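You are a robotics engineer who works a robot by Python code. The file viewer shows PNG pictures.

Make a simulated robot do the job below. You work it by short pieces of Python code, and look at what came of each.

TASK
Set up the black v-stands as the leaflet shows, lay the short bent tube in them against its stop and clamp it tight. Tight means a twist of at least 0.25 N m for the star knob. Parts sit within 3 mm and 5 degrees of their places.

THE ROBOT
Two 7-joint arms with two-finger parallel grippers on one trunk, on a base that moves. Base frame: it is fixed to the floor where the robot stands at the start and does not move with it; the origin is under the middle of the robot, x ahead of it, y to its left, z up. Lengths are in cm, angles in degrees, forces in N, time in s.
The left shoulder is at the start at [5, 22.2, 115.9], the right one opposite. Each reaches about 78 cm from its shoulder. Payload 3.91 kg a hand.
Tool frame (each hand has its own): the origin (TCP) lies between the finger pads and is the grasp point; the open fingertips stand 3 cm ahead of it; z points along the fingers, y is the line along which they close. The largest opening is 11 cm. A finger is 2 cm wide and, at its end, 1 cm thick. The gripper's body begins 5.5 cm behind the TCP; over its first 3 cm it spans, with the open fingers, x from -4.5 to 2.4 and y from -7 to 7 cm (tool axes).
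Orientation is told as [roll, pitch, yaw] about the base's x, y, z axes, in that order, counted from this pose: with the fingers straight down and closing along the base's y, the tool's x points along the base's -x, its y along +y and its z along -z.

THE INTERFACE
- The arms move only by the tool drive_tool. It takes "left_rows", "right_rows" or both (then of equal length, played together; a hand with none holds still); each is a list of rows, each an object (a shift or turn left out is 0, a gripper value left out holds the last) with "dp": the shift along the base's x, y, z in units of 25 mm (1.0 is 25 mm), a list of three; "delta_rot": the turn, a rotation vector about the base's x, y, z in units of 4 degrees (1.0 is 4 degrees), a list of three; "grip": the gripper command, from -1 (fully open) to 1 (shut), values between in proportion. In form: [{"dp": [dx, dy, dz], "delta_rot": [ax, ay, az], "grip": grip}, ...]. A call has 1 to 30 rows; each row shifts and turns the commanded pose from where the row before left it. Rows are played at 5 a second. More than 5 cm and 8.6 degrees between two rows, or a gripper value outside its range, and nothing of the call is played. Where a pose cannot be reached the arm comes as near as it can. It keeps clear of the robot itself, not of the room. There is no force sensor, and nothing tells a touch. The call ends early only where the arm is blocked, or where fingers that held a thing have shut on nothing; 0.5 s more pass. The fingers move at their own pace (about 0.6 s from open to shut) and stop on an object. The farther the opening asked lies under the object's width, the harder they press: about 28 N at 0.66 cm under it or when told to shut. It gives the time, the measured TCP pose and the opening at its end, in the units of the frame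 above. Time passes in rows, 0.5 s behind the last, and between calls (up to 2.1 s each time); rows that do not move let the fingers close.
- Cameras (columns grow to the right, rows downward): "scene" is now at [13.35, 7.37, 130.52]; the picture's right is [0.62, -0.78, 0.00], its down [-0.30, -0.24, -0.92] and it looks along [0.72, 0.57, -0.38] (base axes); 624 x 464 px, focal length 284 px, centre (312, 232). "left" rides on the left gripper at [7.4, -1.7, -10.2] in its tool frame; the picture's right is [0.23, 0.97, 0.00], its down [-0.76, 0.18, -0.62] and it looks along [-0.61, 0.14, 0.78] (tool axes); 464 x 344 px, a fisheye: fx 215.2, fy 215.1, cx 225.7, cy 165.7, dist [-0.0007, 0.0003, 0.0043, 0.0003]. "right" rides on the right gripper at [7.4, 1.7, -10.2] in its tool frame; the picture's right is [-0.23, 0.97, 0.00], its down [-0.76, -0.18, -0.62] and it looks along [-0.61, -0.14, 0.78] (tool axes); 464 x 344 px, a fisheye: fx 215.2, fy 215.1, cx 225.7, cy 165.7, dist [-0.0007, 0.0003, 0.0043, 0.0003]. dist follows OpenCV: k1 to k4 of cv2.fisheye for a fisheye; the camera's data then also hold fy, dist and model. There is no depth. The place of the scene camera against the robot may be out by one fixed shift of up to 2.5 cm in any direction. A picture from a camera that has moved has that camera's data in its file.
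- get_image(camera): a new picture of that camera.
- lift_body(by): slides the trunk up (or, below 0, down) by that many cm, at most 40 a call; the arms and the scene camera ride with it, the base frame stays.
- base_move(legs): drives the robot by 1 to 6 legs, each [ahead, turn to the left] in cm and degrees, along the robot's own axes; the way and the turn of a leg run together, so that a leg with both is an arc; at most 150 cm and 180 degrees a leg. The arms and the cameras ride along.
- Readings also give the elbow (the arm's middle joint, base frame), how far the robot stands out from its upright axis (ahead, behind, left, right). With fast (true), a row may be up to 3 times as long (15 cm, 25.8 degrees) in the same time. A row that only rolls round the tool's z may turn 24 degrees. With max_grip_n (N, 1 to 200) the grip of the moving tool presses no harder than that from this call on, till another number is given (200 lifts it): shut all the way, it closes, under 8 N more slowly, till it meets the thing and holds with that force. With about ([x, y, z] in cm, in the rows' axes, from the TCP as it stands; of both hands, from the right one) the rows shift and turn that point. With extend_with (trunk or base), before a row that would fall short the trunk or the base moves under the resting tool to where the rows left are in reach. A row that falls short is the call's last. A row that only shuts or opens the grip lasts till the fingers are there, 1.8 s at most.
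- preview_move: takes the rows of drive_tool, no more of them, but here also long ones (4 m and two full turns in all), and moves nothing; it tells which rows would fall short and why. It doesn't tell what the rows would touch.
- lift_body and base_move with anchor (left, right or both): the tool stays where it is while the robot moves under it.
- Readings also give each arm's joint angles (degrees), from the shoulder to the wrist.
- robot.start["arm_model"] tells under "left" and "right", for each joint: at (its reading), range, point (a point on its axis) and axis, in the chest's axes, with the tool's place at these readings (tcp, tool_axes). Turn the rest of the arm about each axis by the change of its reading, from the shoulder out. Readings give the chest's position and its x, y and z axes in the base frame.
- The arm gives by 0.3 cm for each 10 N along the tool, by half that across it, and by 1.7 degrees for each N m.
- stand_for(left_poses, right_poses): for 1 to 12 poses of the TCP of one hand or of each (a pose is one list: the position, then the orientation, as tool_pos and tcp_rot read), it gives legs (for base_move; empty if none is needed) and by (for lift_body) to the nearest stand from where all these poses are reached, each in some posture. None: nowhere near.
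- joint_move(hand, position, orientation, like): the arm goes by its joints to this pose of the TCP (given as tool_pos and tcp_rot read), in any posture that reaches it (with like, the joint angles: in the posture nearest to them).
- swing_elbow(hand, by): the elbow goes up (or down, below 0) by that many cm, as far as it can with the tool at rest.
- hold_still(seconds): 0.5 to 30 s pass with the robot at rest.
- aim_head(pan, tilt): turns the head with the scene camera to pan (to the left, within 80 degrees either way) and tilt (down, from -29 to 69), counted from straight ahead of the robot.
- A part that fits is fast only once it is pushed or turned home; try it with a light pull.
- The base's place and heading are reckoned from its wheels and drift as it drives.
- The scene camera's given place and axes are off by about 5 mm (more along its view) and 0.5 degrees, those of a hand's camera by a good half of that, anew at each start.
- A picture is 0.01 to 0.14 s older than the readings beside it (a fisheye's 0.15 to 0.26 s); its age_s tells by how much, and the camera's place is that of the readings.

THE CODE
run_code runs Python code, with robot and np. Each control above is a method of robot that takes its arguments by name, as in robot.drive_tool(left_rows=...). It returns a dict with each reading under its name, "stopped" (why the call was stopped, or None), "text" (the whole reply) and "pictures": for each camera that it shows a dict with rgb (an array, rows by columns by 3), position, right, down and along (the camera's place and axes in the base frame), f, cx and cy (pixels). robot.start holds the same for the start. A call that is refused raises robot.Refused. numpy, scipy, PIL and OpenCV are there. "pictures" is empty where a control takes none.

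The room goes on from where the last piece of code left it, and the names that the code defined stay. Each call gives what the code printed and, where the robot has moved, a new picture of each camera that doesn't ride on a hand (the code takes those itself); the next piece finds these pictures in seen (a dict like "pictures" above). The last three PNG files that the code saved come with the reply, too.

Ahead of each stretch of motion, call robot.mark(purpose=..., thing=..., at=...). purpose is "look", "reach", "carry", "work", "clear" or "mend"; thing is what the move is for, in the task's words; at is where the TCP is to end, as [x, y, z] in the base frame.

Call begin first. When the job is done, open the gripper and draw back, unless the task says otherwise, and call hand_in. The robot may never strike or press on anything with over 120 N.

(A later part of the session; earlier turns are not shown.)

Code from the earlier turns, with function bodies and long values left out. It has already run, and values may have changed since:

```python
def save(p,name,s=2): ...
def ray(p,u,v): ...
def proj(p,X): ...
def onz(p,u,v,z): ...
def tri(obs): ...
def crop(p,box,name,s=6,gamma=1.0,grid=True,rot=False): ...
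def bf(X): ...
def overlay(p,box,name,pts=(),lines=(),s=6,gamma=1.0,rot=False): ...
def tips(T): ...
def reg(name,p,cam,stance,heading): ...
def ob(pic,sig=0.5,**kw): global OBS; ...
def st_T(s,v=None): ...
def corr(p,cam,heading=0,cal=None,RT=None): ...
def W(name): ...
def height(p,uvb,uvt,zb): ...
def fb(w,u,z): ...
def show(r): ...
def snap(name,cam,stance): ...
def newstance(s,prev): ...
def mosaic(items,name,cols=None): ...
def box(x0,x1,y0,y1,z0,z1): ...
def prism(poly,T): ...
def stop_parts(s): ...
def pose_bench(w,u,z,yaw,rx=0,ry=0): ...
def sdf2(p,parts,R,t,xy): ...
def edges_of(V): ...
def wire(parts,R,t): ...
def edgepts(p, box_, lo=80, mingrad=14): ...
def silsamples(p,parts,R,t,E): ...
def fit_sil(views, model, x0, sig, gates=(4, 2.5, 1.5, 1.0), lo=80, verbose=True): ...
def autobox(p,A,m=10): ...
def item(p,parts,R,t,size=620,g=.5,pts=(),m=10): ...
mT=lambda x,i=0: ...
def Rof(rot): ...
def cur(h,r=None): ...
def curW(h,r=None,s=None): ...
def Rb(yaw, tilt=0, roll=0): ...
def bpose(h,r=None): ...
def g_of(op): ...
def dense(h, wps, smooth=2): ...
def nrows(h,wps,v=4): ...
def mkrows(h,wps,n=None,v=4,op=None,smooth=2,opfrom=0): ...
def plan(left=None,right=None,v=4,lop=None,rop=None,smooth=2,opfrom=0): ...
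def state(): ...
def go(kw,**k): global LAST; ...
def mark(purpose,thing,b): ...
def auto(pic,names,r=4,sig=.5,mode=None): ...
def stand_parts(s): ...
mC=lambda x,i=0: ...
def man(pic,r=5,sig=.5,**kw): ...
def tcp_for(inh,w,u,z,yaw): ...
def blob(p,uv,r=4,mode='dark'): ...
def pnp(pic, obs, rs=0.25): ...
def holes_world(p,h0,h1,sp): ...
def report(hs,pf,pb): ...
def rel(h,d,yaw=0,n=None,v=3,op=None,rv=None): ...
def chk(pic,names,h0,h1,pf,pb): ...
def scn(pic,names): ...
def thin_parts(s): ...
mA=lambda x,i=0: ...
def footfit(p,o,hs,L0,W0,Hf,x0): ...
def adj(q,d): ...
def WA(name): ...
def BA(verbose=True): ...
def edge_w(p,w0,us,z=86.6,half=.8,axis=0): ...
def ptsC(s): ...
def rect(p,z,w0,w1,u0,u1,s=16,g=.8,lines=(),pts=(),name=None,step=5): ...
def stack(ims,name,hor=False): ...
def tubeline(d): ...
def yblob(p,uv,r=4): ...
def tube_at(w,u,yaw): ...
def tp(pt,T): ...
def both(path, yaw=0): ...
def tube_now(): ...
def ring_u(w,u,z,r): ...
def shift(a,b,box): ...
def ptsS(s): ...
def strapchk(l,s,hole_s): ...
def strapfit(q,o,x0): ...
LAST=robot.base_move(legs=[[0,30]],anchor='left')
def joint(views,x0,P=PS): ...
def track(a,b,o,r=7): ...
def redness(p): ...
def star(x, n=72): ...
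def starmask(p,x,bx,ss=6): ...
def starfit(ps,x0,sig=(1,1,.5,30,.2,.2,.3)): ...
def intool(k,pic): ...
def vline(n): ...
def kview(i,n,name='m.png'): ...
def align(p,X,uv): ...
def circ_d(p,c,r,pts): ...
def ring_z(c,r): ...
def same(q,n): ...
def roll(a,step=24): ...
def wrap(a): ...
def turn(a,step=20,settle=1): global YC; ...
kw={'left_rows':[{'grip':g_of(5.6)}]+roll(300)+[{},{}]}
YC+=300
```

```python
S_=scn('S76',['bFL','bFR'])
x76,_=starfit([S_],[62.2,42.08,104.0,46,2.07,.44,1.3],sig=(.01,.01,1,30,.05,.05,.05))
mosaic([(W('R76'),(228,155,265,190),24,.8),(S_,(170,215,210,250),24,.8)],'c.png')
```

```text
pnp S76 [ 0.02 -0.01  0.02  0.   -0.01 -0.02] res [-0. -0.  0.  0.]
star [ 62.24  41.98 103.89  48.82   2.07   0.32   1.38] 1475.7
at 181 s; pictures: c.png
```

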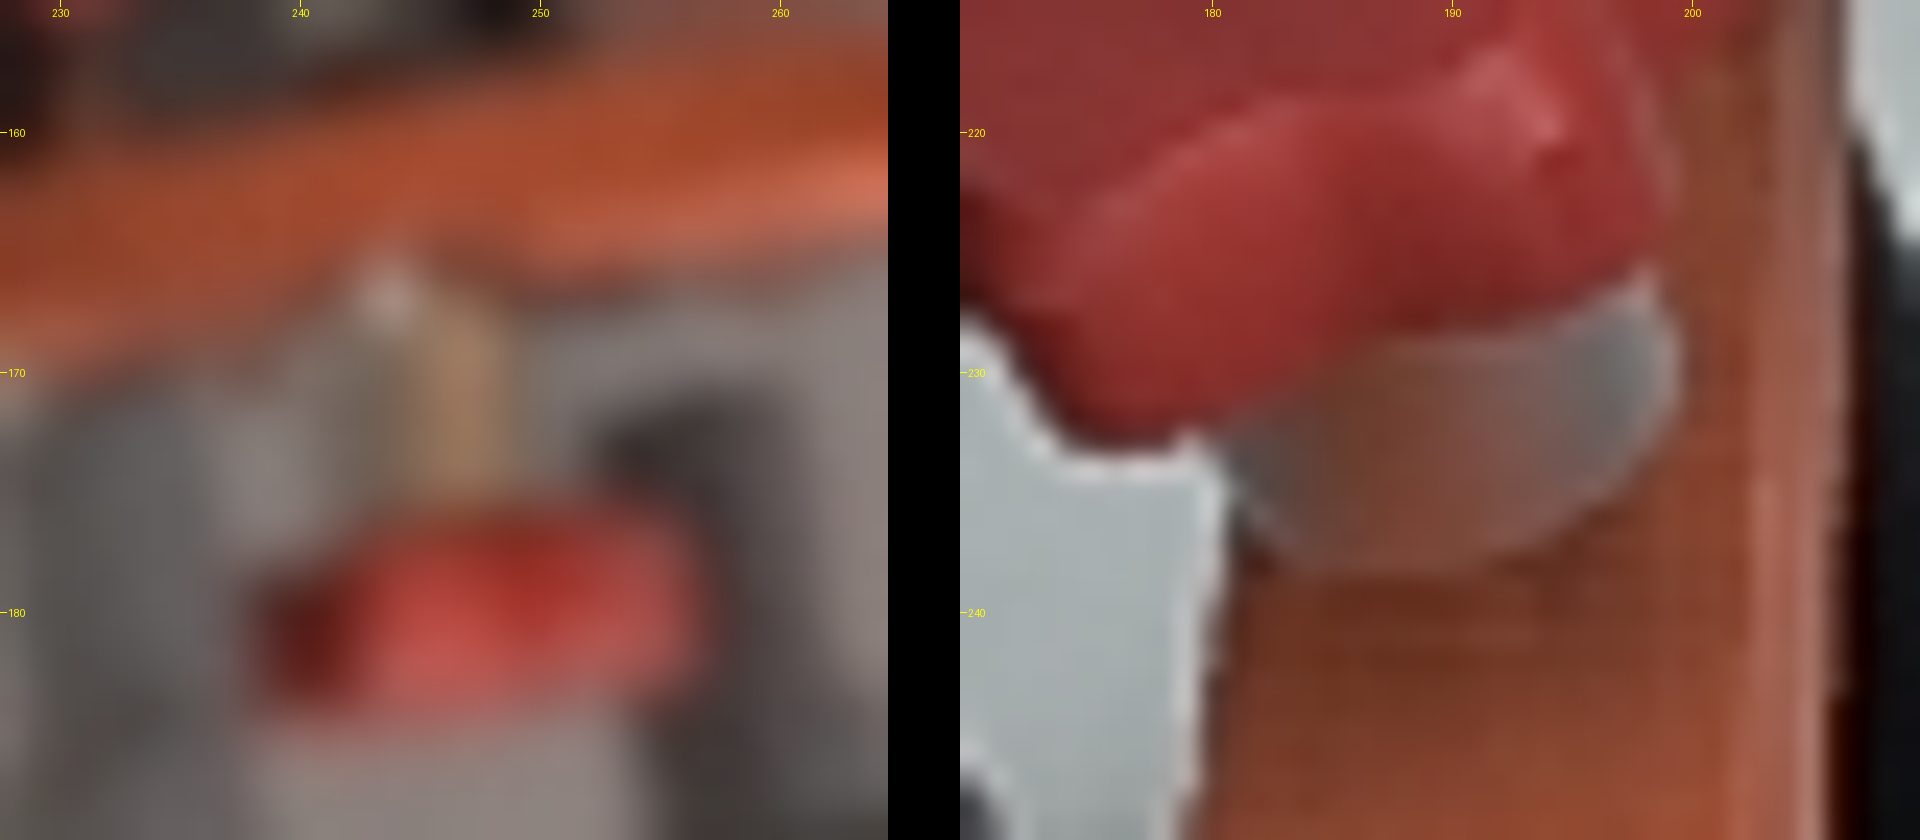

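```python
mark('work','star knob',[61.92,42.1,104.6])
go({'left_rows':[{'grip':1.0}]+rel('left',[0,0,-0.25])})
for i in range(3):
    lag=turn(-100)
    if abs(lag)>0.9 or LAST['stopped'] or LAST['left_opening']>3.95: break
snap('L77','left',6);snap('S77','scene',6);snap('R77','right',6)
kview(77,'st1','c.png')
```

```text
left [ 61.99  42.19 104.79] [ 0.3   0.1  46.37] open 3.89 q [110.8, 42.7, -95.9, 124.0, 107.5, -88.5, 138.7] elbow [ 61.38  71.12 124.08]
right [ 61.41  11.18 105.97] [  0.1  -39.8   90.17] open 10.01 q [106.0, 63.4, -100.8, 107.6, -46.9, 71.6, 116.0] elbow [ 35.84 -14.29 119.65]
chest [ 26.65  36.41 115.9 ] heading -12.0 t 181.8 out [46.9, 29.3, 47.0, 54.5] stopped None
["left joints allow a turn about the tool's z of: [310.0, -60.0]"]
left [ 61.97  41.97 104.7 ] [  0.3    0.   -53.83] open 3.89 q [103.6, 42.7, -87.9, 124.1, 104.5, -93.8, 40.2] elbow [ 62.02  70.6  121.21]
right [ 61.37  11.11 105.95] [ -0.   -39.9   90.27] open 10.01 q [106.1, 63.4, -100.7, 107.6, -46.9, 71.6, 116.0] elbow [ 35.84 -14.29 119.65]
chest [ 26.67  36.44 115.73] heading -12.0 t 183.3 out [46.9, 29.3, 46.7, 54.6] stopped None
["left joints allow a turn about the tool's z of: [210.0, -160.0]"]
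>>> z 104.7 lag 0.17 open 3.89
left [ 61.8   41.9  104.63] [   0.3    -0.1  -154.03] open 3.89 q [97.6, 42.4, -81.3, 124.4, 102.6, -97.9, -58.6] elbow [ 62.49  70.57 119.15]
right [ 61.34  11.15 105.98] [ -0.1  -39.9   90.27] open 10.01 q [106.1, 63.3, -100.7, 107.6, -46.8, 71.7, 116.1] elbow [ 35.84 -14.29 119.65]
chest [ 26.55  36.39 115.76] heading -12.0 t 184.7 out [46.9, 29.3, 47.0, 54.6] stopped None
["left joints allow a turn about the tool's z of: [110.0, -230.0]"]
>>> z 104.63 lag -0.03 open 3.89
left [ 61.93  42.15 104.57] [  0.3    0.2  106.27] open 3.89 q [92.5, 42.1, -75.9, 124.5, 100.9, -101.6, -158.0] elbow [ 62.76  70.29 117.35]
right [ 61.41  11.18 105.95] [ -0.   -39.9   90.27] open 10.01 q [106.0, 63.3, -100.8, 107.6, -46.9, 71.6, 116.0] elbow [ 35.84 -14.29 119.65]
chest [ 26.58  36.44 115.87] heading -12.0 t 186.0 out [46.9, 29.3, 47.2, 54.5] stopped None
["left joints allow a turn about the tool's z of: [10.0, -360.0]"]
>>> z 104.57 lag 0.27 open 3.89
pnp S77 [ 0.02 -0.01  0.02  0.   -0.01 -0.01] res [-0. -0.  0.  0.]
at 186 s; pictures: scene, c.png
```

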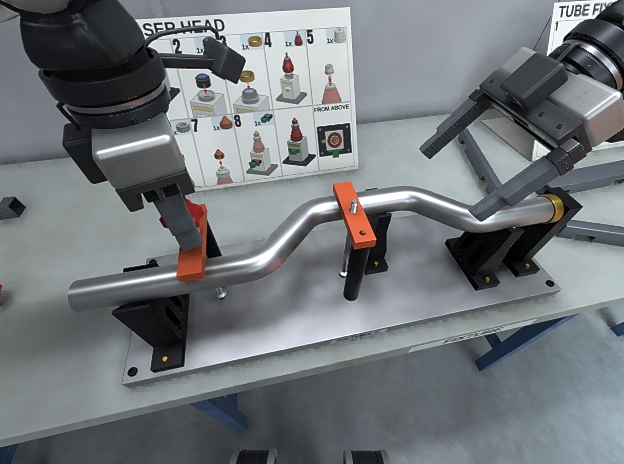

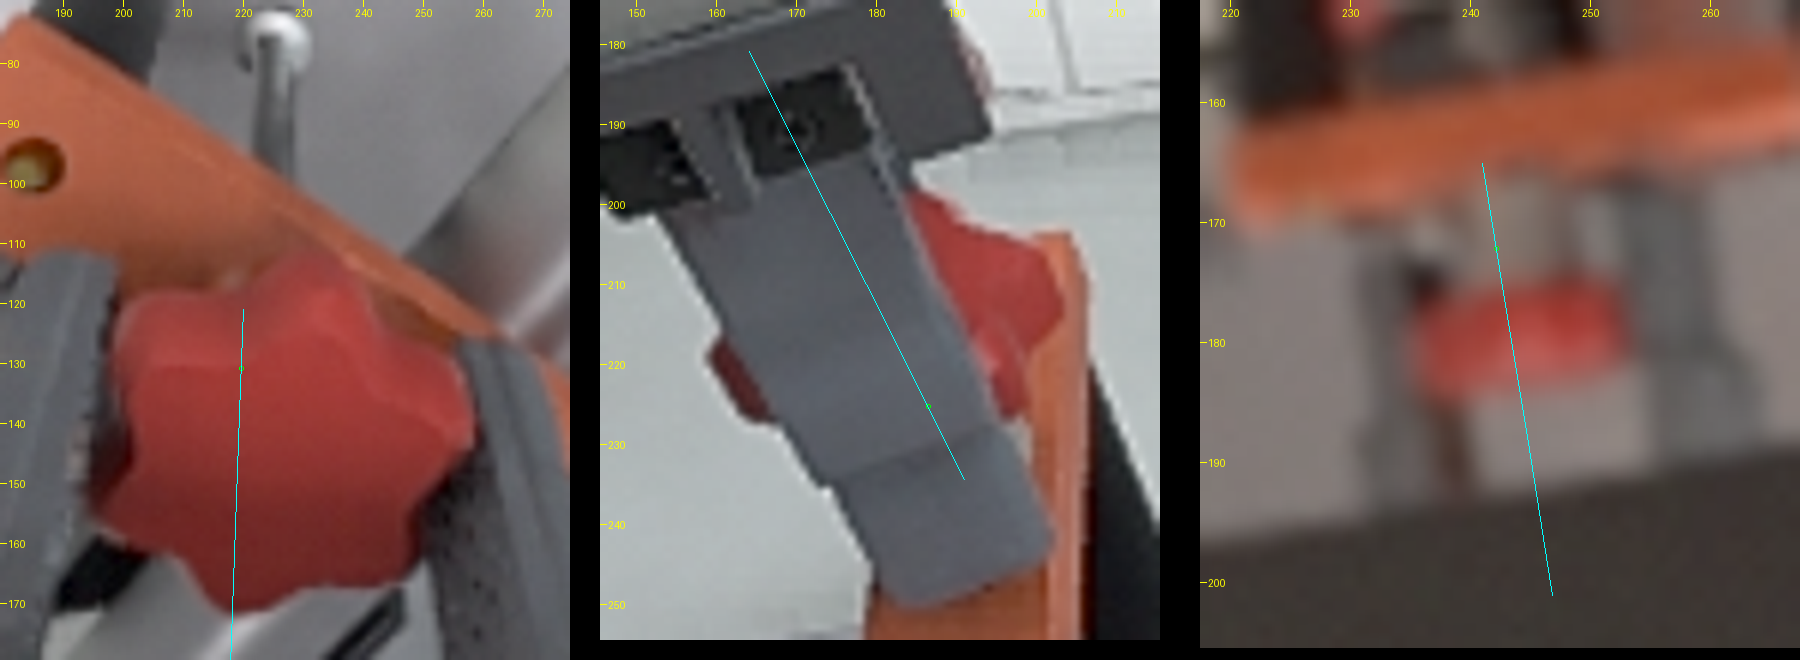

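```python
go({'left_rows':[{'grip':g_of(5.6)}]+roll(300)+[{},{}]}); YC+=300
snap('L78','left',6);snap('S78','scene',6);snap('R78','right',6)
S_=scn('S78',['bFL','bFR'])
x78,_=starfit([S_],[62.2,42.08,103.8,46,2.07,.44,1.3],sig=(.01,.01,1,30,.05,.05,.05))
mosaic([(W('R76'),(228,155,265,190),14,.8),(W('S76'),(155,190,210,250),9,.8),(W('R78'),(228,155,265,190),14,.8),(S_,(155,190,210,250),9,.8)],'c.png',cols=2)
```

```text
left [ 61.97  42.12 104.49] [ 0.1   0.   46.67] open 5.59 q [109.9, 43.0, -94.9, 124.4, 106.9, -89.0, 139.2] elbow [ 61.55  71.02 123.78]
right [ 61.43  11.18 105.96] [  0.   -39.8   90.27] open 10.01 q [106.1, 63.3, -100.7, 107.6, -46.9, 71.6, 116.0] elbow [ 35.84 -14.29 119.65]
chest [ 26.61  36.44 115.82] heading -12.0 t 189.6 out [47.0, 29.3, 47.1, 54.5] stopped None
["left joints allow a turn about the tool's z of: [310.0, -60.0]"]
pnp S78 [ 0.03 -0.    0.01  0.   -0.01 -0.02] res [-0. -0.  0.  0.]
star [ 62.24  41.97 103.77  50.32   2.07   0.33   1.47] 1683.6
at 190 s; pictures: scene, c.png
```

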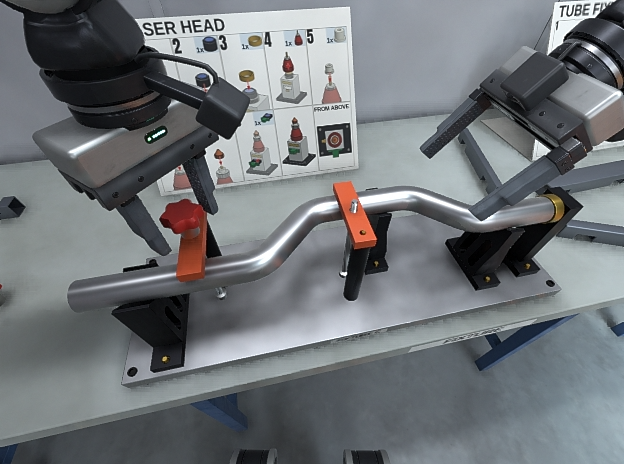

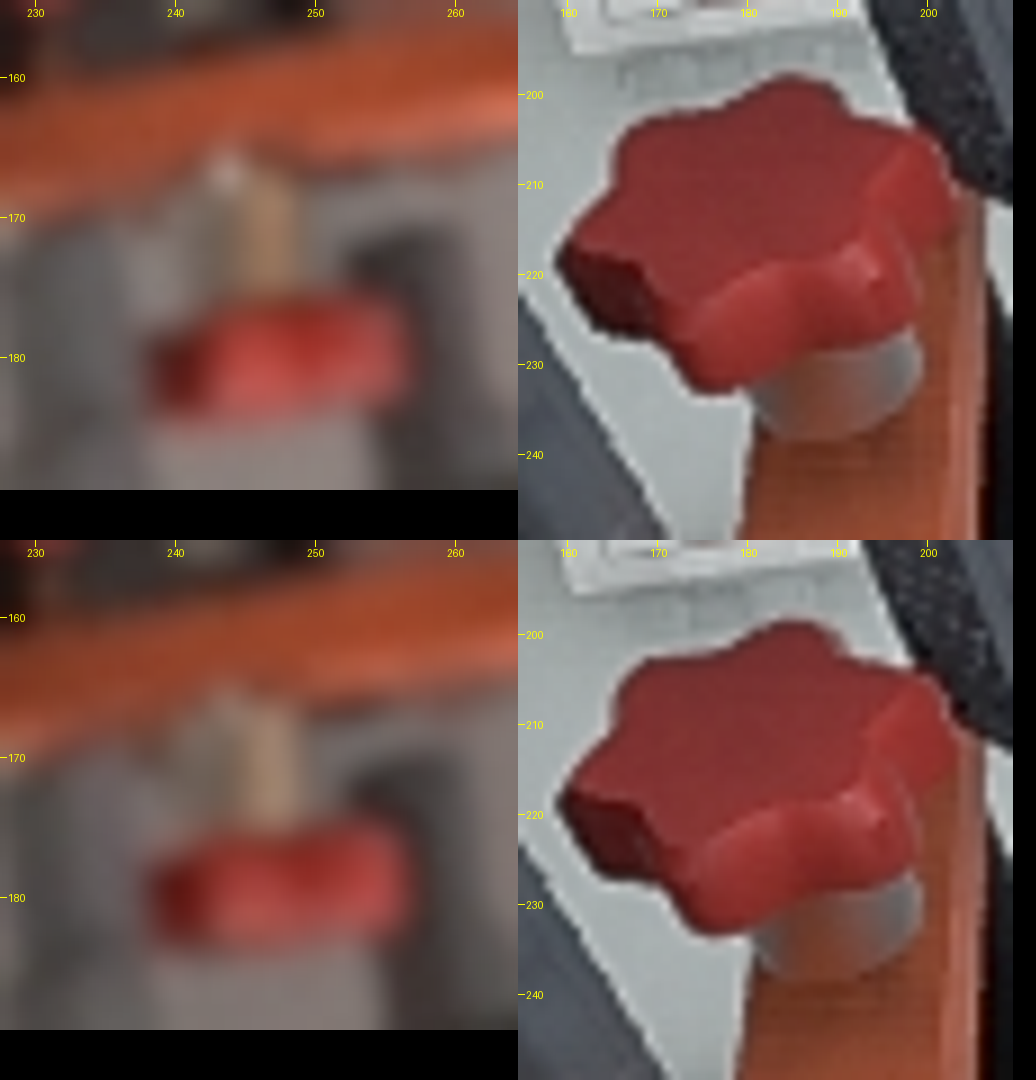

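```python
print(shift('S76','S78',(160,198,198,232)),shift('S76','S78',(330,175,380,255)))
mark('work','star knob',[61.92,42.1,104.4])
go({'left_rows':[{'grip':1.0}]+rel('left',[0,0,-0.08])})
for i in range(3):
    lag=turn(-100)
    if abs(lag)>0.9 or LAST['stopped'] or LAST['left_opening']>3.95: break
snap('L79','left',6);snap('S79','scene',6);snap('R79','right',6)
kview(79,'st1','c.png')
```

```text
(array([0.1 , 0.36]), 0.986) (array([ 0.07, -0.36]), 0.994)
left [ 62.02  42.1  104.5 ] [-0.2   0.2  46.27] open 3.84 q [110.5, 43.0, -95.9, 124.4, 107.0, -88.3, 138.7] elbow [ 61.57  71.01 123.55]
right [ 61.41  11.16 105.93] [  0.1  -39.8   90.07] open 10.01 q [106.0, 63.4, -100.8, 107.7, -46.9, 71.5, 115.9] elbow [ 35.66 -14.45 119.7 ]
chest [ 26.72  36.5  115.87] heading -12.0 t 190.7 out [47.0, 29.3, 47.1, 54.5] stopped None
["left joints allow a turn about the tool's z of: [310.0, -60.0]"]
left [ 62.03  41.79 104.52] [  0.    -0.2  -53.63] open 3.84 q [103.9, 42.8, -88.4, 124.2, 104.6, -93.2, 40.4] elbow [ 62.25  70.78 121.47]
right [ 61.42  11.11 105.95] [  0.1  -39.8   90.07] open 10.01 q [106.1, 63.3, -100.7, 107.6, -46.8, 71.7, 116.1] elbow [ 35.57 -14.54 119.37]
chest [ 26.64  36.37 115.8 ] heading -12.0 t 192.2 out [47.0, 29.3, 46.8, 54.6] stopped None
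["left joints allow a turn about the tool's z of: [210.0, -160.0]"]
>>> z 104.52 lag 0.37 open 3.84
left [ 61.69  41.97 104.57] [  -0.1    -0.3  -153.93] open 3.84 q [96.8, 42.5, -80.7, 124.6, 102.3, -98.3, -58.4] elbow [ 62.4   70.4  118.83]
right [ 61.38  11.1  105.95] [  0.1  -39.8   90.07] open 10.01 q [106.1, 63.3, -100.7, 107.6, -46.8, 71.7, 116.0] elbow [ 35.57 -14.54 119.37]
chest [ 26.58  36.34 115.8 ] heading -12.0 t 193.7 out [46.9, 29.3, 47.0, 54.6] stopped None
["left joints allow a turn about the tool's z of: [110.0, -230.0]"]
>>> z 104.57 lag 0.07 open 3.84
left [ 61.79  42.15 104.63] [  0.     0.   105.97] open 3.84 q [92.0, 42.0, -75.7, 124.7, 100.3, -101.9, -157.8] elbow [ 63.1   70.17 117.16]
right [ 61.41  11.17 105.95] [  0.1  -39.8   90.07] open 10.01 q [106.0, 63.4, -100.8, 107.6, -46.9, 71.5, 116.0] elbow [ 35.57 -14.54 119.37]
chest [ 26.73  36.34 115.88] heading -12.0 t 195.1 out [47.0, 29.3, 47.1, 54.5] stopped None
["left joints allow a turn about the tool's z of: [10.0, -360.0]"]
>>> z 104.63 lag -0.03 open 3.84
pnp S79 [ 0.01 -0.01  0.03  0.   -0.01 -0.02] res [-0. -0.  0.  0.]
at 195 s; pictures: scene, c.png
```

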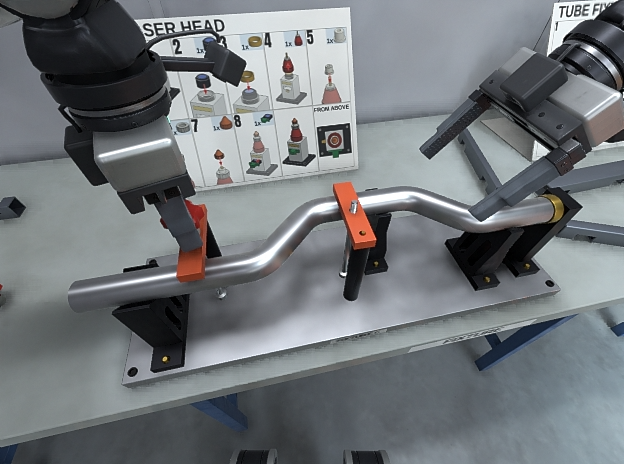

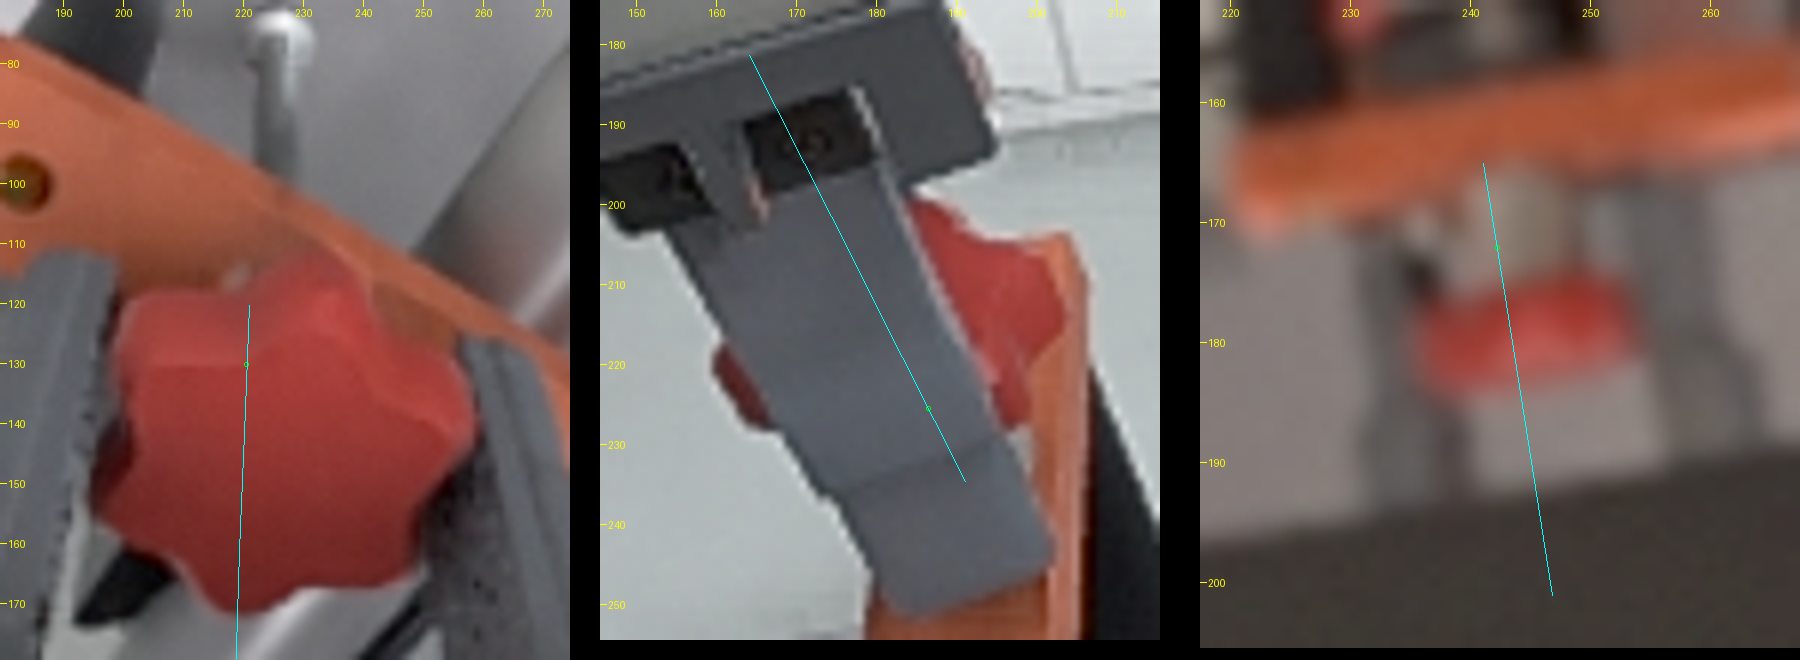

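```python
go({'left_rows':[{'grip':g_of(5.6)}]+roll(300)+[{},{}]}); YC+=300
snap('L80','left',6);snap('S80','scene',6);snap('R80','right',6)
S_=scn('S80',['bFL','bFR'])
x80,_=starfit([S_],[62.2,42.08,103.7,46,2.07,.44,1.3],sig=(.01,.01,1,30,.05,.05,.05))
for n in ('78','80'): print(shift('S76','S'+n,(160,198,198,232)),shift('S76','S'+n,(330,175,380,255)),shift('S76','S'+n,(172,255,215,285)),shift('R76','R'+n,(238,173,258,188)),shift('R76','R'+n,(216,150,275,164)))
mosaic([(W('R76'),(228,155,265,190),14,.8),(W('S76'),(155,190,210,250),9,.8),(W('R80'),(228,155,265,190),14,.8),(S_,(155,190,210,250),9,.8)],'c.png',cols=2)
```

```text
left [ 62.    42.24 104.48] [ 0.    0.1  46.27] open 5.62 q [110.1, 43.2, -95.5, 124.5, 106.8, -88.6, 138.7] elbow [ 61.33  71.25 123.21]
right [ 61.42  11.19 105.96] [  0.1  -39.8   90.17] open 10.01 q [106.1, 63.3, -100.7, 107.6, -46.9, 71.6, 116.0] elbow [ 35.57 -14.54 119.37]
chest [ 26.61  36.53 115.73] heading -12.0 t 198.7 out [47.0, 29.3, 47.2, 54.5] stopped None
["left joints allow a turn about the tool's z of: [310.0, -60.0]"]
pnp S80 [ 0.03 -0.01  0.01  0.   -0.01 -0.02] res [-0. -0.  0.  0.]
star [ 62.24  41.98 103.69  49.93   2.06   0.35   1.51] 1640.3
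(array([0.1 , 0.36]), 0.986) (array([ 0.07, -0.36]), 0.994) (array([-0.25, -0.26]), 0.981) (array([ 0.14, -0.36]), 0.967) (array([ 0.02, -0.06]), 0.993)
(array([0.44, 1.12]), 0.964) (array([ 0.08, -0.33]), 0.994) (array([-0.15, -0.27]), 0.983) (array([-0.11, -0.86]), 0.975) (array([0.04, 0.05]), 0.994)
at 199 s; pictures: scene, c.png
```

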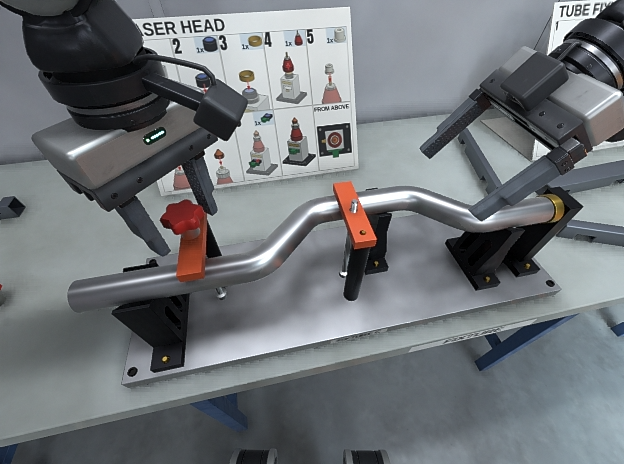

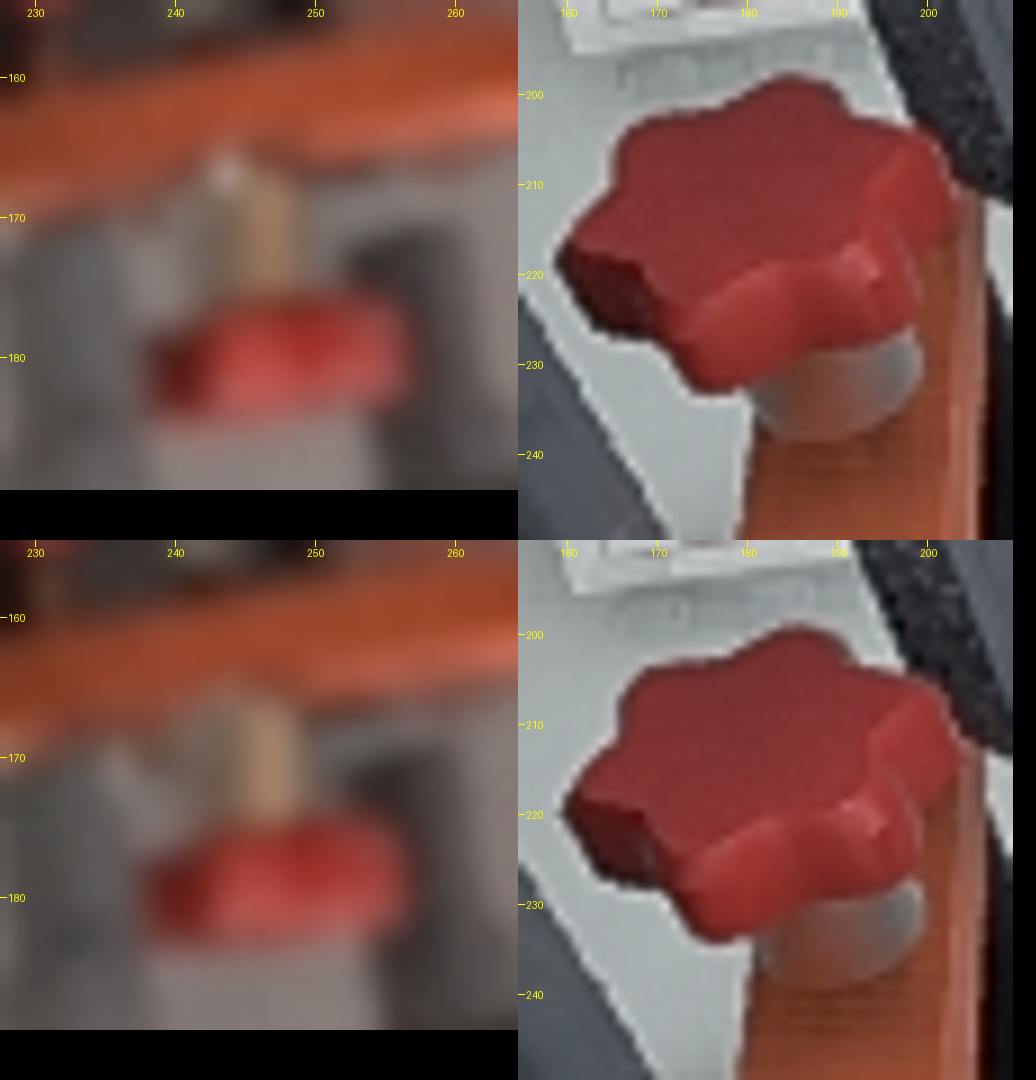

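```python
import io,contextlib
def turnq(a,step=20,settle=1):
    global YC
    with contextlib.redirect_stdout(io.StringIO()):
        go({'left_rows':roll(a,step)+[{}]*settle})
    YC+=a
    p,e=bpose('left'); lag=wrap(e[2]-YC); print('>>> pos',p,'e',e,'lag',round(lag,2),'open',LAST['left_opening'],'j7',LAST['left_joint angles'][6],'t',LAST['time'],LAST['stopped']); return lag
mark('work','star knob',[61.92,42.1,104.35])
go({'left_rows':[{'grip':1.0}]+rel('left',[0,0,-0.08])})
for i in range(5):
    lag=turnq(-60)
    if abs(lag)>0.8 or LAST['stopped'] or LAST['left_opening']>3.97: break
snap('L81','left',6);snap('S81','scene',6);snap('R81','right',6)
kview(81,'st1','c.png')
```

```text
left [ 62.06  42.21 104.42] [-0.1   0.2  46.27] open 3.88 q [110.0, 43.2, -95.4, 124.4, 106.8, -88.5, 138.6] elbow [ 61.43  70.87 123.53]
right [ 61.44  11.19 105.95] [  0.1  -39.8   90.17] open 10.01 q [106.1, 63.4, -100.7, 107.6, -46.9, 71.6, 116.0] elbow [ 35.57 -14.54 119.37]
chest [ 26.62  36.53 115.74] heading -12.0 t 199.7 out [47.0, 29.3, 47.2, 54.5] stopped None
["left joints allow a turn about the tool's z of: [310.0, -30.0]"]
>>> pos [ 62.19  41.98 104.4 ] e [ -0.2    0.2  -13.53] lag 0.47 open 3.88 j7 79.9 t 200.7 None
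>>> pos [ 62.05  41.77 104.37] e [ -0.1    0.2  -73.63] lag 0.37 open 3.88 j7 20.8 t 201.8 None
>>> pos [ 61.65  41.81 104.42] e [   0.     -0.1  -133.93] lag 0.07 open 3.88 j7 -38.5 t 202.7 None
>>> pos [ 61.84  42.09 104.34] e [  0.    -0.2  166.27] lag 0.27 open 3.88 j7 -97.8 t 203.7 None
>>> pos [ 61.82  42.35 104.44] e [  0.    -0.1  106.47] lag 0.47 open 3.88 j7 -157.6 t 204.7 None
pnp S81 [ 0.02 -0.01  0.02  0.   -0.01 -0.02] res [-0. -0.  0.  0.]
at 205 s; pictures: scene, c.png
```

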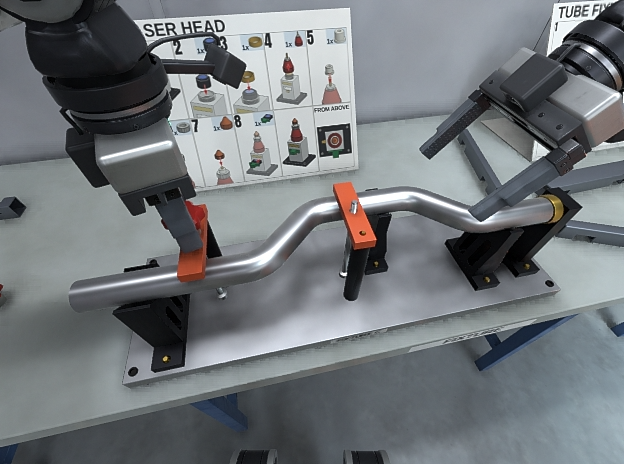

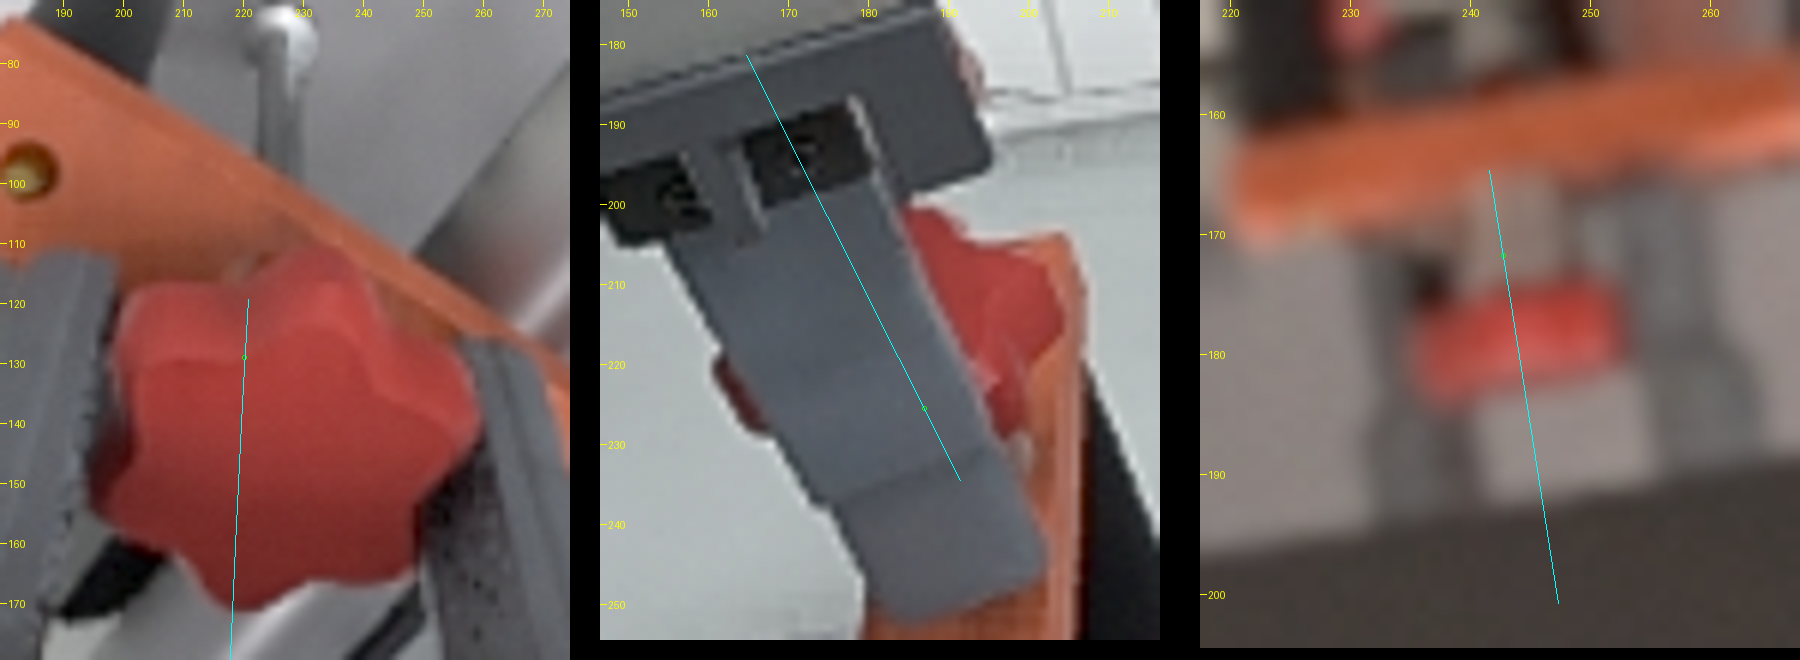

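```python
go({'left_rows':[{'grip':g_of(5.6)}]+roll(300)+rel('left',[-0.08,-0.14,0])+[{},{}]}); YC+=300
snap('L82','left',6);snap('S82','scene',6);snap('R82','right',6)
S_=scn('S82',['bFL','bFR'])
for n in ('78','80','82'): print(shift('S76','S'+n,(160,198,198,232)),shift('S76','S'+n,(330,175,380,255)),shift('S76','S'+n,(172,255,215,285)),shift('R76','R'+n,(238,173,258,188)),shift('R76','R'+n,(216,150,275,164)))
mosaic([(W('R76'),(228,155,265,190),14,.8),(W('S76'),(155,190,210,250),9,.8),(W('R82'),(228,155,265,190),14,.8),(S_,(155,190,210,250),9,.8)],'c.png',cols=2)
```

```text
left [ 62.05  42.04 104.26] [ 0.3   0.4  46.47] open 5.58 q [109.1, 42.7, -94.8, 124.3, 106.5, -88.9, 139.2] elbow [ 61.63  71.11 123.32]
right [ 61.35  11.07 106.12] [  0.1  -39.7   90.17] open 10.01 q [106.0, 63.4, -100.8, 107.6, -46.9, 71.6, 116.0] elbow [ 36.12 -14.65 119.45]
chest [ 26.71  36.55 115.75] heading -12.0 t 208.5 out [47.0, 29.3, 47.0, 54.5] stopped None
["left joints allow a turn about the tool's z of: [310.0, -30.0]"]
pnp S82 [ 0.01 -0.    0.02  0.   -0.   -0.02] res [-0. -0.  0.  0.]
(array([0.1 , 0.36]), 0.986) (array([ 0.07, -0.36]), 0.994) (array([-0.25, -0.26]), 0.981) (array([ 0.14, -0.36]), 0.967) (array([ 0.02, -0.06]), 0.993)
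(array([0.44, 1.12]), 0.964) (array([ 0.08, -0.33]), 0.994) (array([-0.15, -0.27]), 0.983) (array([-0.11, -0.86]), 0.975) (array([0.04, 0.05]), 0.994)
(array([1.37, 2.13]), 0.974) (array([0.  , 0.08]), 0.999) (array([0.1 , 0.05]), 0.994) (array([ 0.14, -1.91]), 0.967) (array([ 0.06, -0.  ]), 0.995)
at 209 s; pictures: scene, c.png
```

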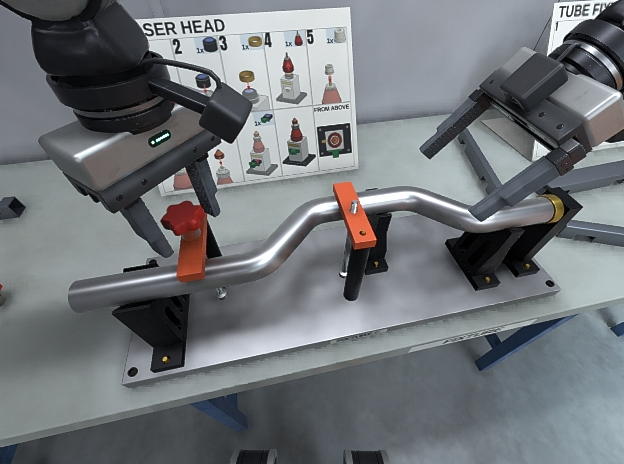

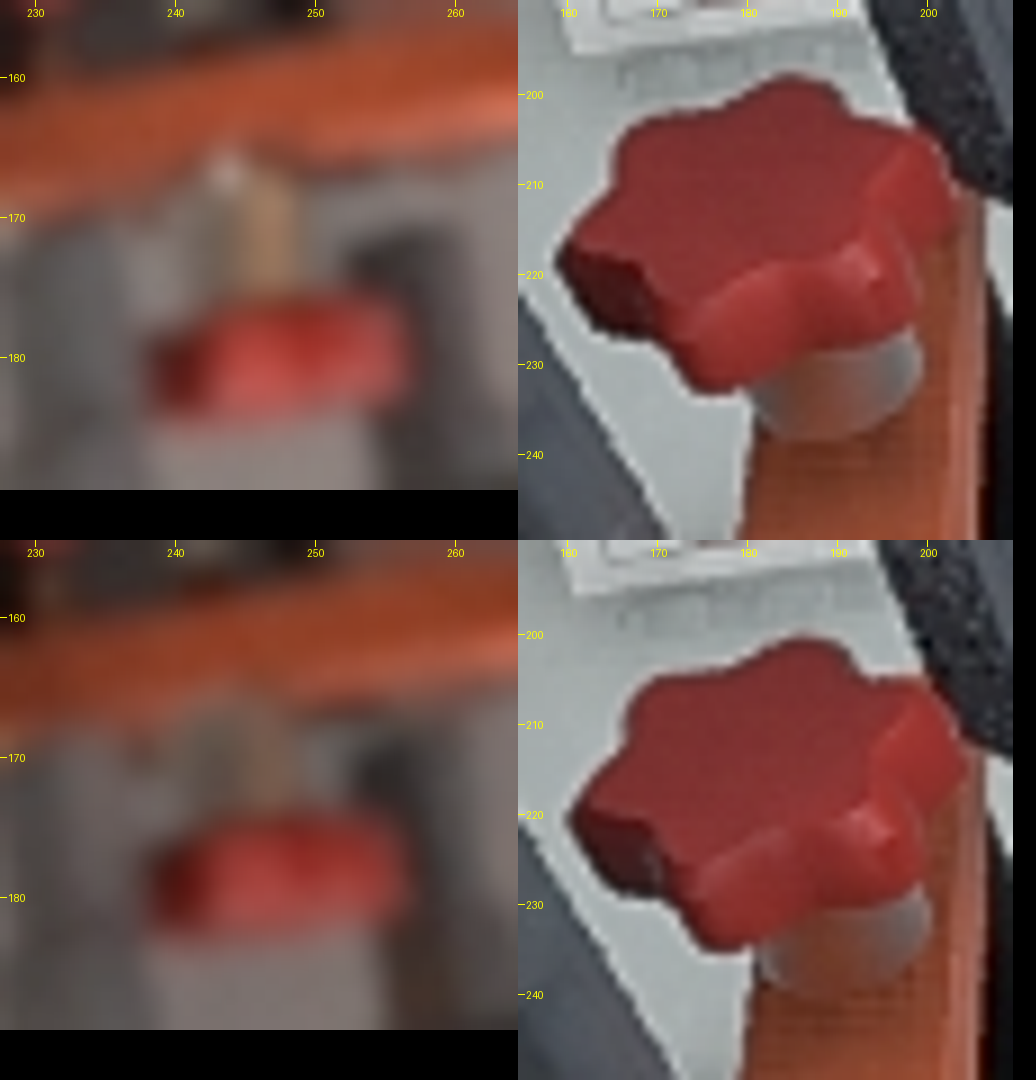

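```python
mark('work','star knob',[61.92,42.05,104.25])
go({'left_rows':[{'grip':1.0}]+rel('left',[0,0,-0.05])})
for i in range(5):
    lag=turnq(-60)
    if abs(lag)>0.9 or LAST['stopped'] or LAST['left_opening']>3.97: break
snap('L83','left',6);snap('S83','scene',6);snap('R83','right',6)
kview(83,'st1','c.png')
```

```text
left [ 62.04  42.05 104.26] [ 0.2   0.3  46.27] open 3.92 q [109.0, 42.8, -94.8, 124.3, 106.5, -88.9, 139.1] elbow [ 61.69  70.9  123.15]
right [ 61.35  11.07 106.13] [  0.1  -39.7   90.17] open 10.01 q [106.0, 63.4, -100.8, 107.6, -46.9, 71.6, 116.0] elbow [ 36.12 -14.65 119.45]
chest [ 26.71  36.55 115.75] heading -12.0 t 209.3 out [47.0, 29.3, 47.0, 54.5] stopped None
["left joints allow a turn about the tool's z of: [310.0, -30.0]"]
>>> pos [ 62.04  42.01 104.24] e [  0.3    0.3  -13.73] lag 0.27 open 3.92 j7 80.0 t 210.8 None
>>> pos [ 61.94  41.97 104.15] e [  0.3    0.4  -73.83] lag 0.17 open 3.92 j7 21.1 t 211.8 None
>>> pos [ 61.91  41.97 104.13] e [   0.3     0.3  -133.63] lag 0.37 open 3.92 j7 -38.2 t 212.8 None
>>> pos [ 61.84  42.06 104.19] e [  0.2    0.3  166.37] lag 0.37 open 3.92 j7 -97.8 t 213.8 None
>>> pos [ 61.87  42.08 104.17] e [  0.3    0.2  106.07] lag 0.07 open 3.92 j7 -158.0 t 214.9 None
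pnp S83 [ 0.02 -0.01  0.02  0.   -0.01 -0.01] res [-0. -0.  0.  0.]
at 215 s; pictures: scene, c.png
```

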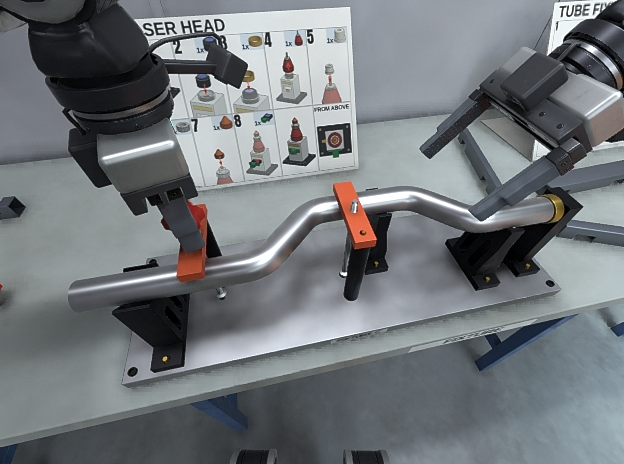

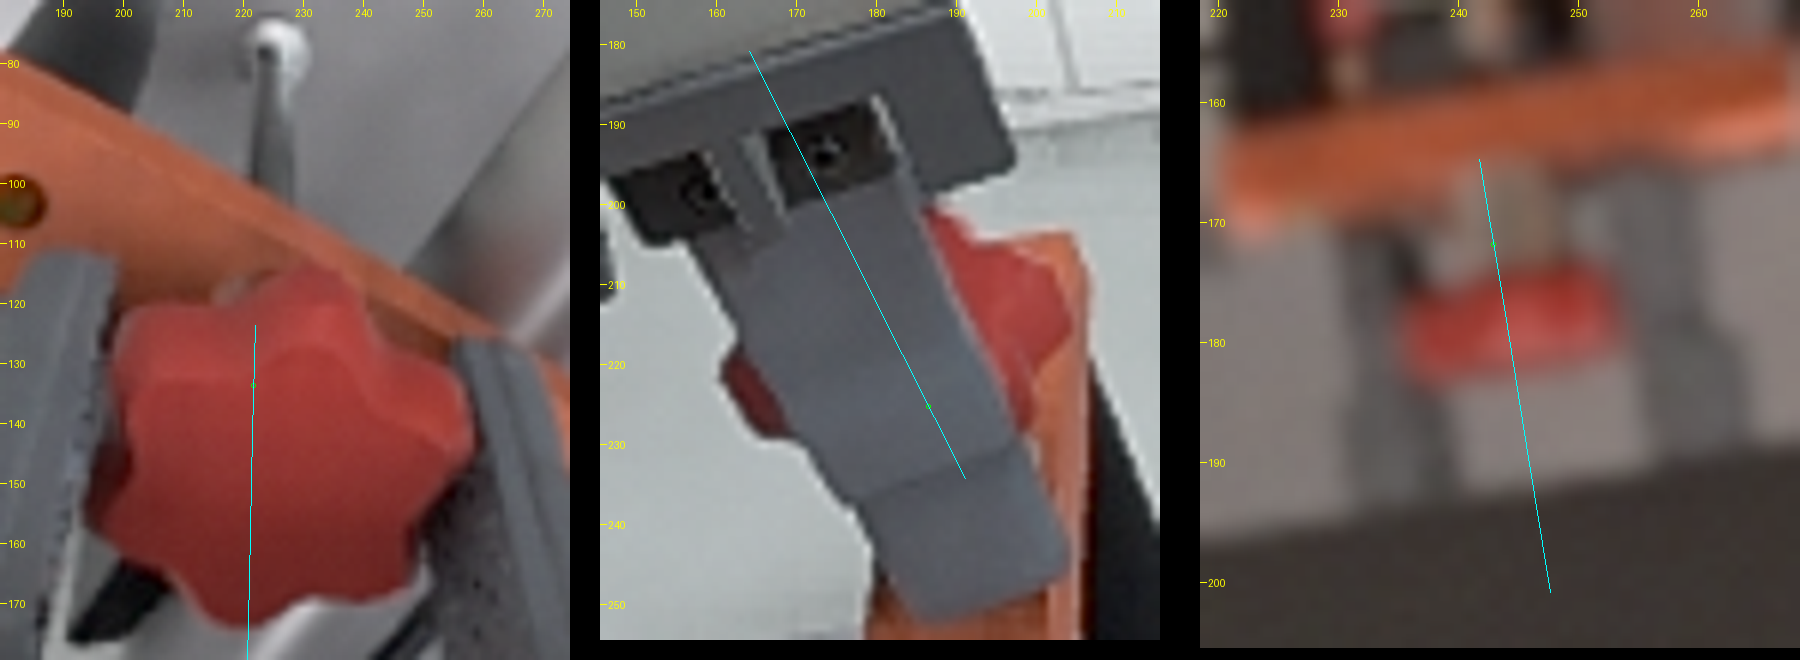

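```python
go({'left_rows':[{'grip':g_of(5.6)}]+roll(300)+[{},{}]}); YC+=300
snap('L84','left',6);snap('S84','scene',6);snap('R84','right',6)
S_=scn('S84',['bFL','bFR'])
for n in ('80','82','84'): print(shift('S76','S'+n,(160,198,198,232)),shift('S76','S'+n,(330,175,380,255)),shift('S76','S'+n,(172,255,215,285)),shift('R76','R'+n,(238,173,258,188)),shift('R76','R'+n,(216,150,275,164)))
mosaic([(W('R82'),(228,155,265,190),14,.8),(W('S82'),(155,190,210,250),9,.8),(W('R84'),(228,155,265,190),14,.8),(S_,(155,190,210,250),9,.8)],'c.png',cols=2)
```

```text
left [ 61.89  42.14 104.39] [ 0.1   0.3  46.27] open 5.58 q [109.7, 42.8, -95.5, 124.4, 106.6, -88.3, 139.1] elbow [ 61.33  71.04 123.29]
right [ 61.3   11.16 105.91] [  0.1  -39.8   90.17] open 10.01 q [106.0, 63.4, -100.8, 107.6, -46.9, 71.6, 116.0] elbow [ 36.03 -14.6  119.3 ]
chest [ 26.76  36.46 115.84] heading -12.0 t 219.1 out [47.0, 29.3, 47.1, 54.5] stopped None
["left joints allow a turn about the tool's z of: [310.0, -30.0]"]
pnp S84 [ 0.02 -0.    0.02  0.   -0.01 -0.01] res [-0. -0.  0.  0.]
(array([0.44, 1.12]), 0.964) (array([ 0.08, -0.33]), 0.994) (array([-0.15, -0.27]), 0.983) (array([-0.11, -0.86]), 0.975) (array([0.04, 0.05]), 0.994)
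(array([1.37, 2.13]), 0.974) (array([0.  , 0.08]), 0.999) (array([0.1 , 0.05]), 0.994) (array([ 0.14, -1.91]), 0.967) (array([ 0.06, -0.  ]), 0.995)
(array([1.67, 2.58]), 0.966) (array([ 0.04, -0.18]), 0.997) (array([-0.07, -0.08]), 0.99) (array([ 0.02, -2.1 ]), 0.954) (array([0.05, 0.04]), 0.99)
at 219 s; pictures: scene, c.png
```

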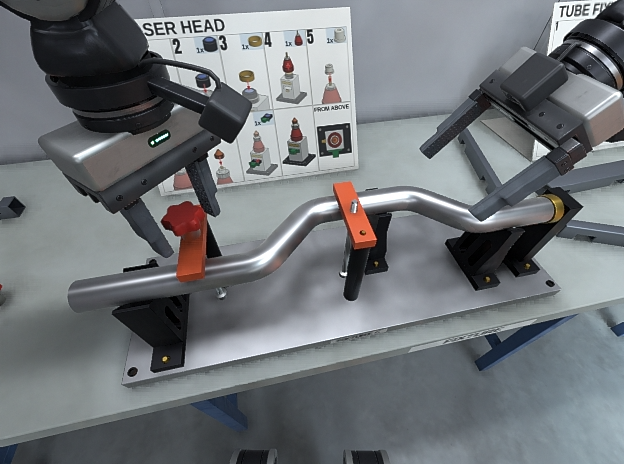

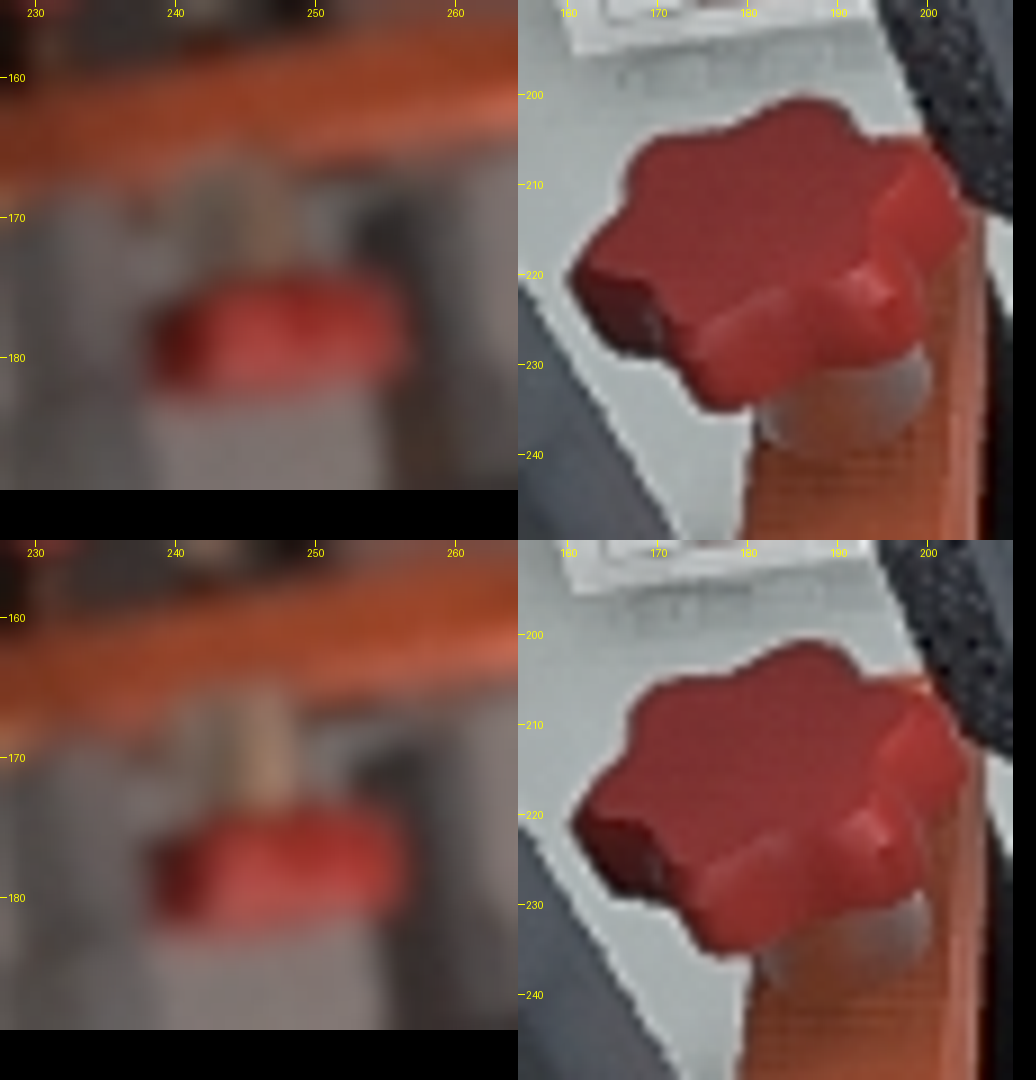

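```python
mark('work','star knob',[61.92,42.05,104.2])
go({'left_rows':[{'grip':1.0}]+rel('left',[0,0,-0.05])})
for i in range(5):
    lag=turnq(-60)
    if abs(lag)>0.8 or LAST['stopped'] or LAST['left_opening']>3.97: break
snap('L85','left',6);snap('S85','scene',6);snap('R85','right',6)
kview(85,'st1','c.png')
```

```text
left [ 61.89  42.14 104.38] [ 0.1   0.3  46.27] open 3.9 q [109.6, 42.8, -95.5, 124.3, 106.6, -88.4, 139.1] elbow [ 61.33  71.04 123.29]
right [ 61.26  11.17 105.93] [  0.1  -39.8   90.17] open 10.01 q [106.0, 63.4, -100.8, 107.6, -46.9, 71.6, 116.0] elbow [ 36.03 -14.6  119.3 ]
chest [ 26.72  36.46 115.85] heading -12.0 t 220.2 out [46.9, 29.3, 47.1, 54.5] stopped None
["left joints allow a turn about the tool's z of: [310.0, -30.0]"]
>>> pos [ 61.89  42.12 104.36] e [  0.1    0.3  -13.23] lag 0.77 open 3.9 j7 80.5 t 221.4 None
>>> pos [ 62.02  41.83 104.22] e [  0.1    0.2  -72.53] lag 1.47 open 3.87 j7 22.4 t 222.4 None
pnp S85 [ 0.01 -0.    0.03  0.   -0.01 -0.02] res [-0. -0.  0.  0.]
at 222 s; pictures: scene, c.png
```

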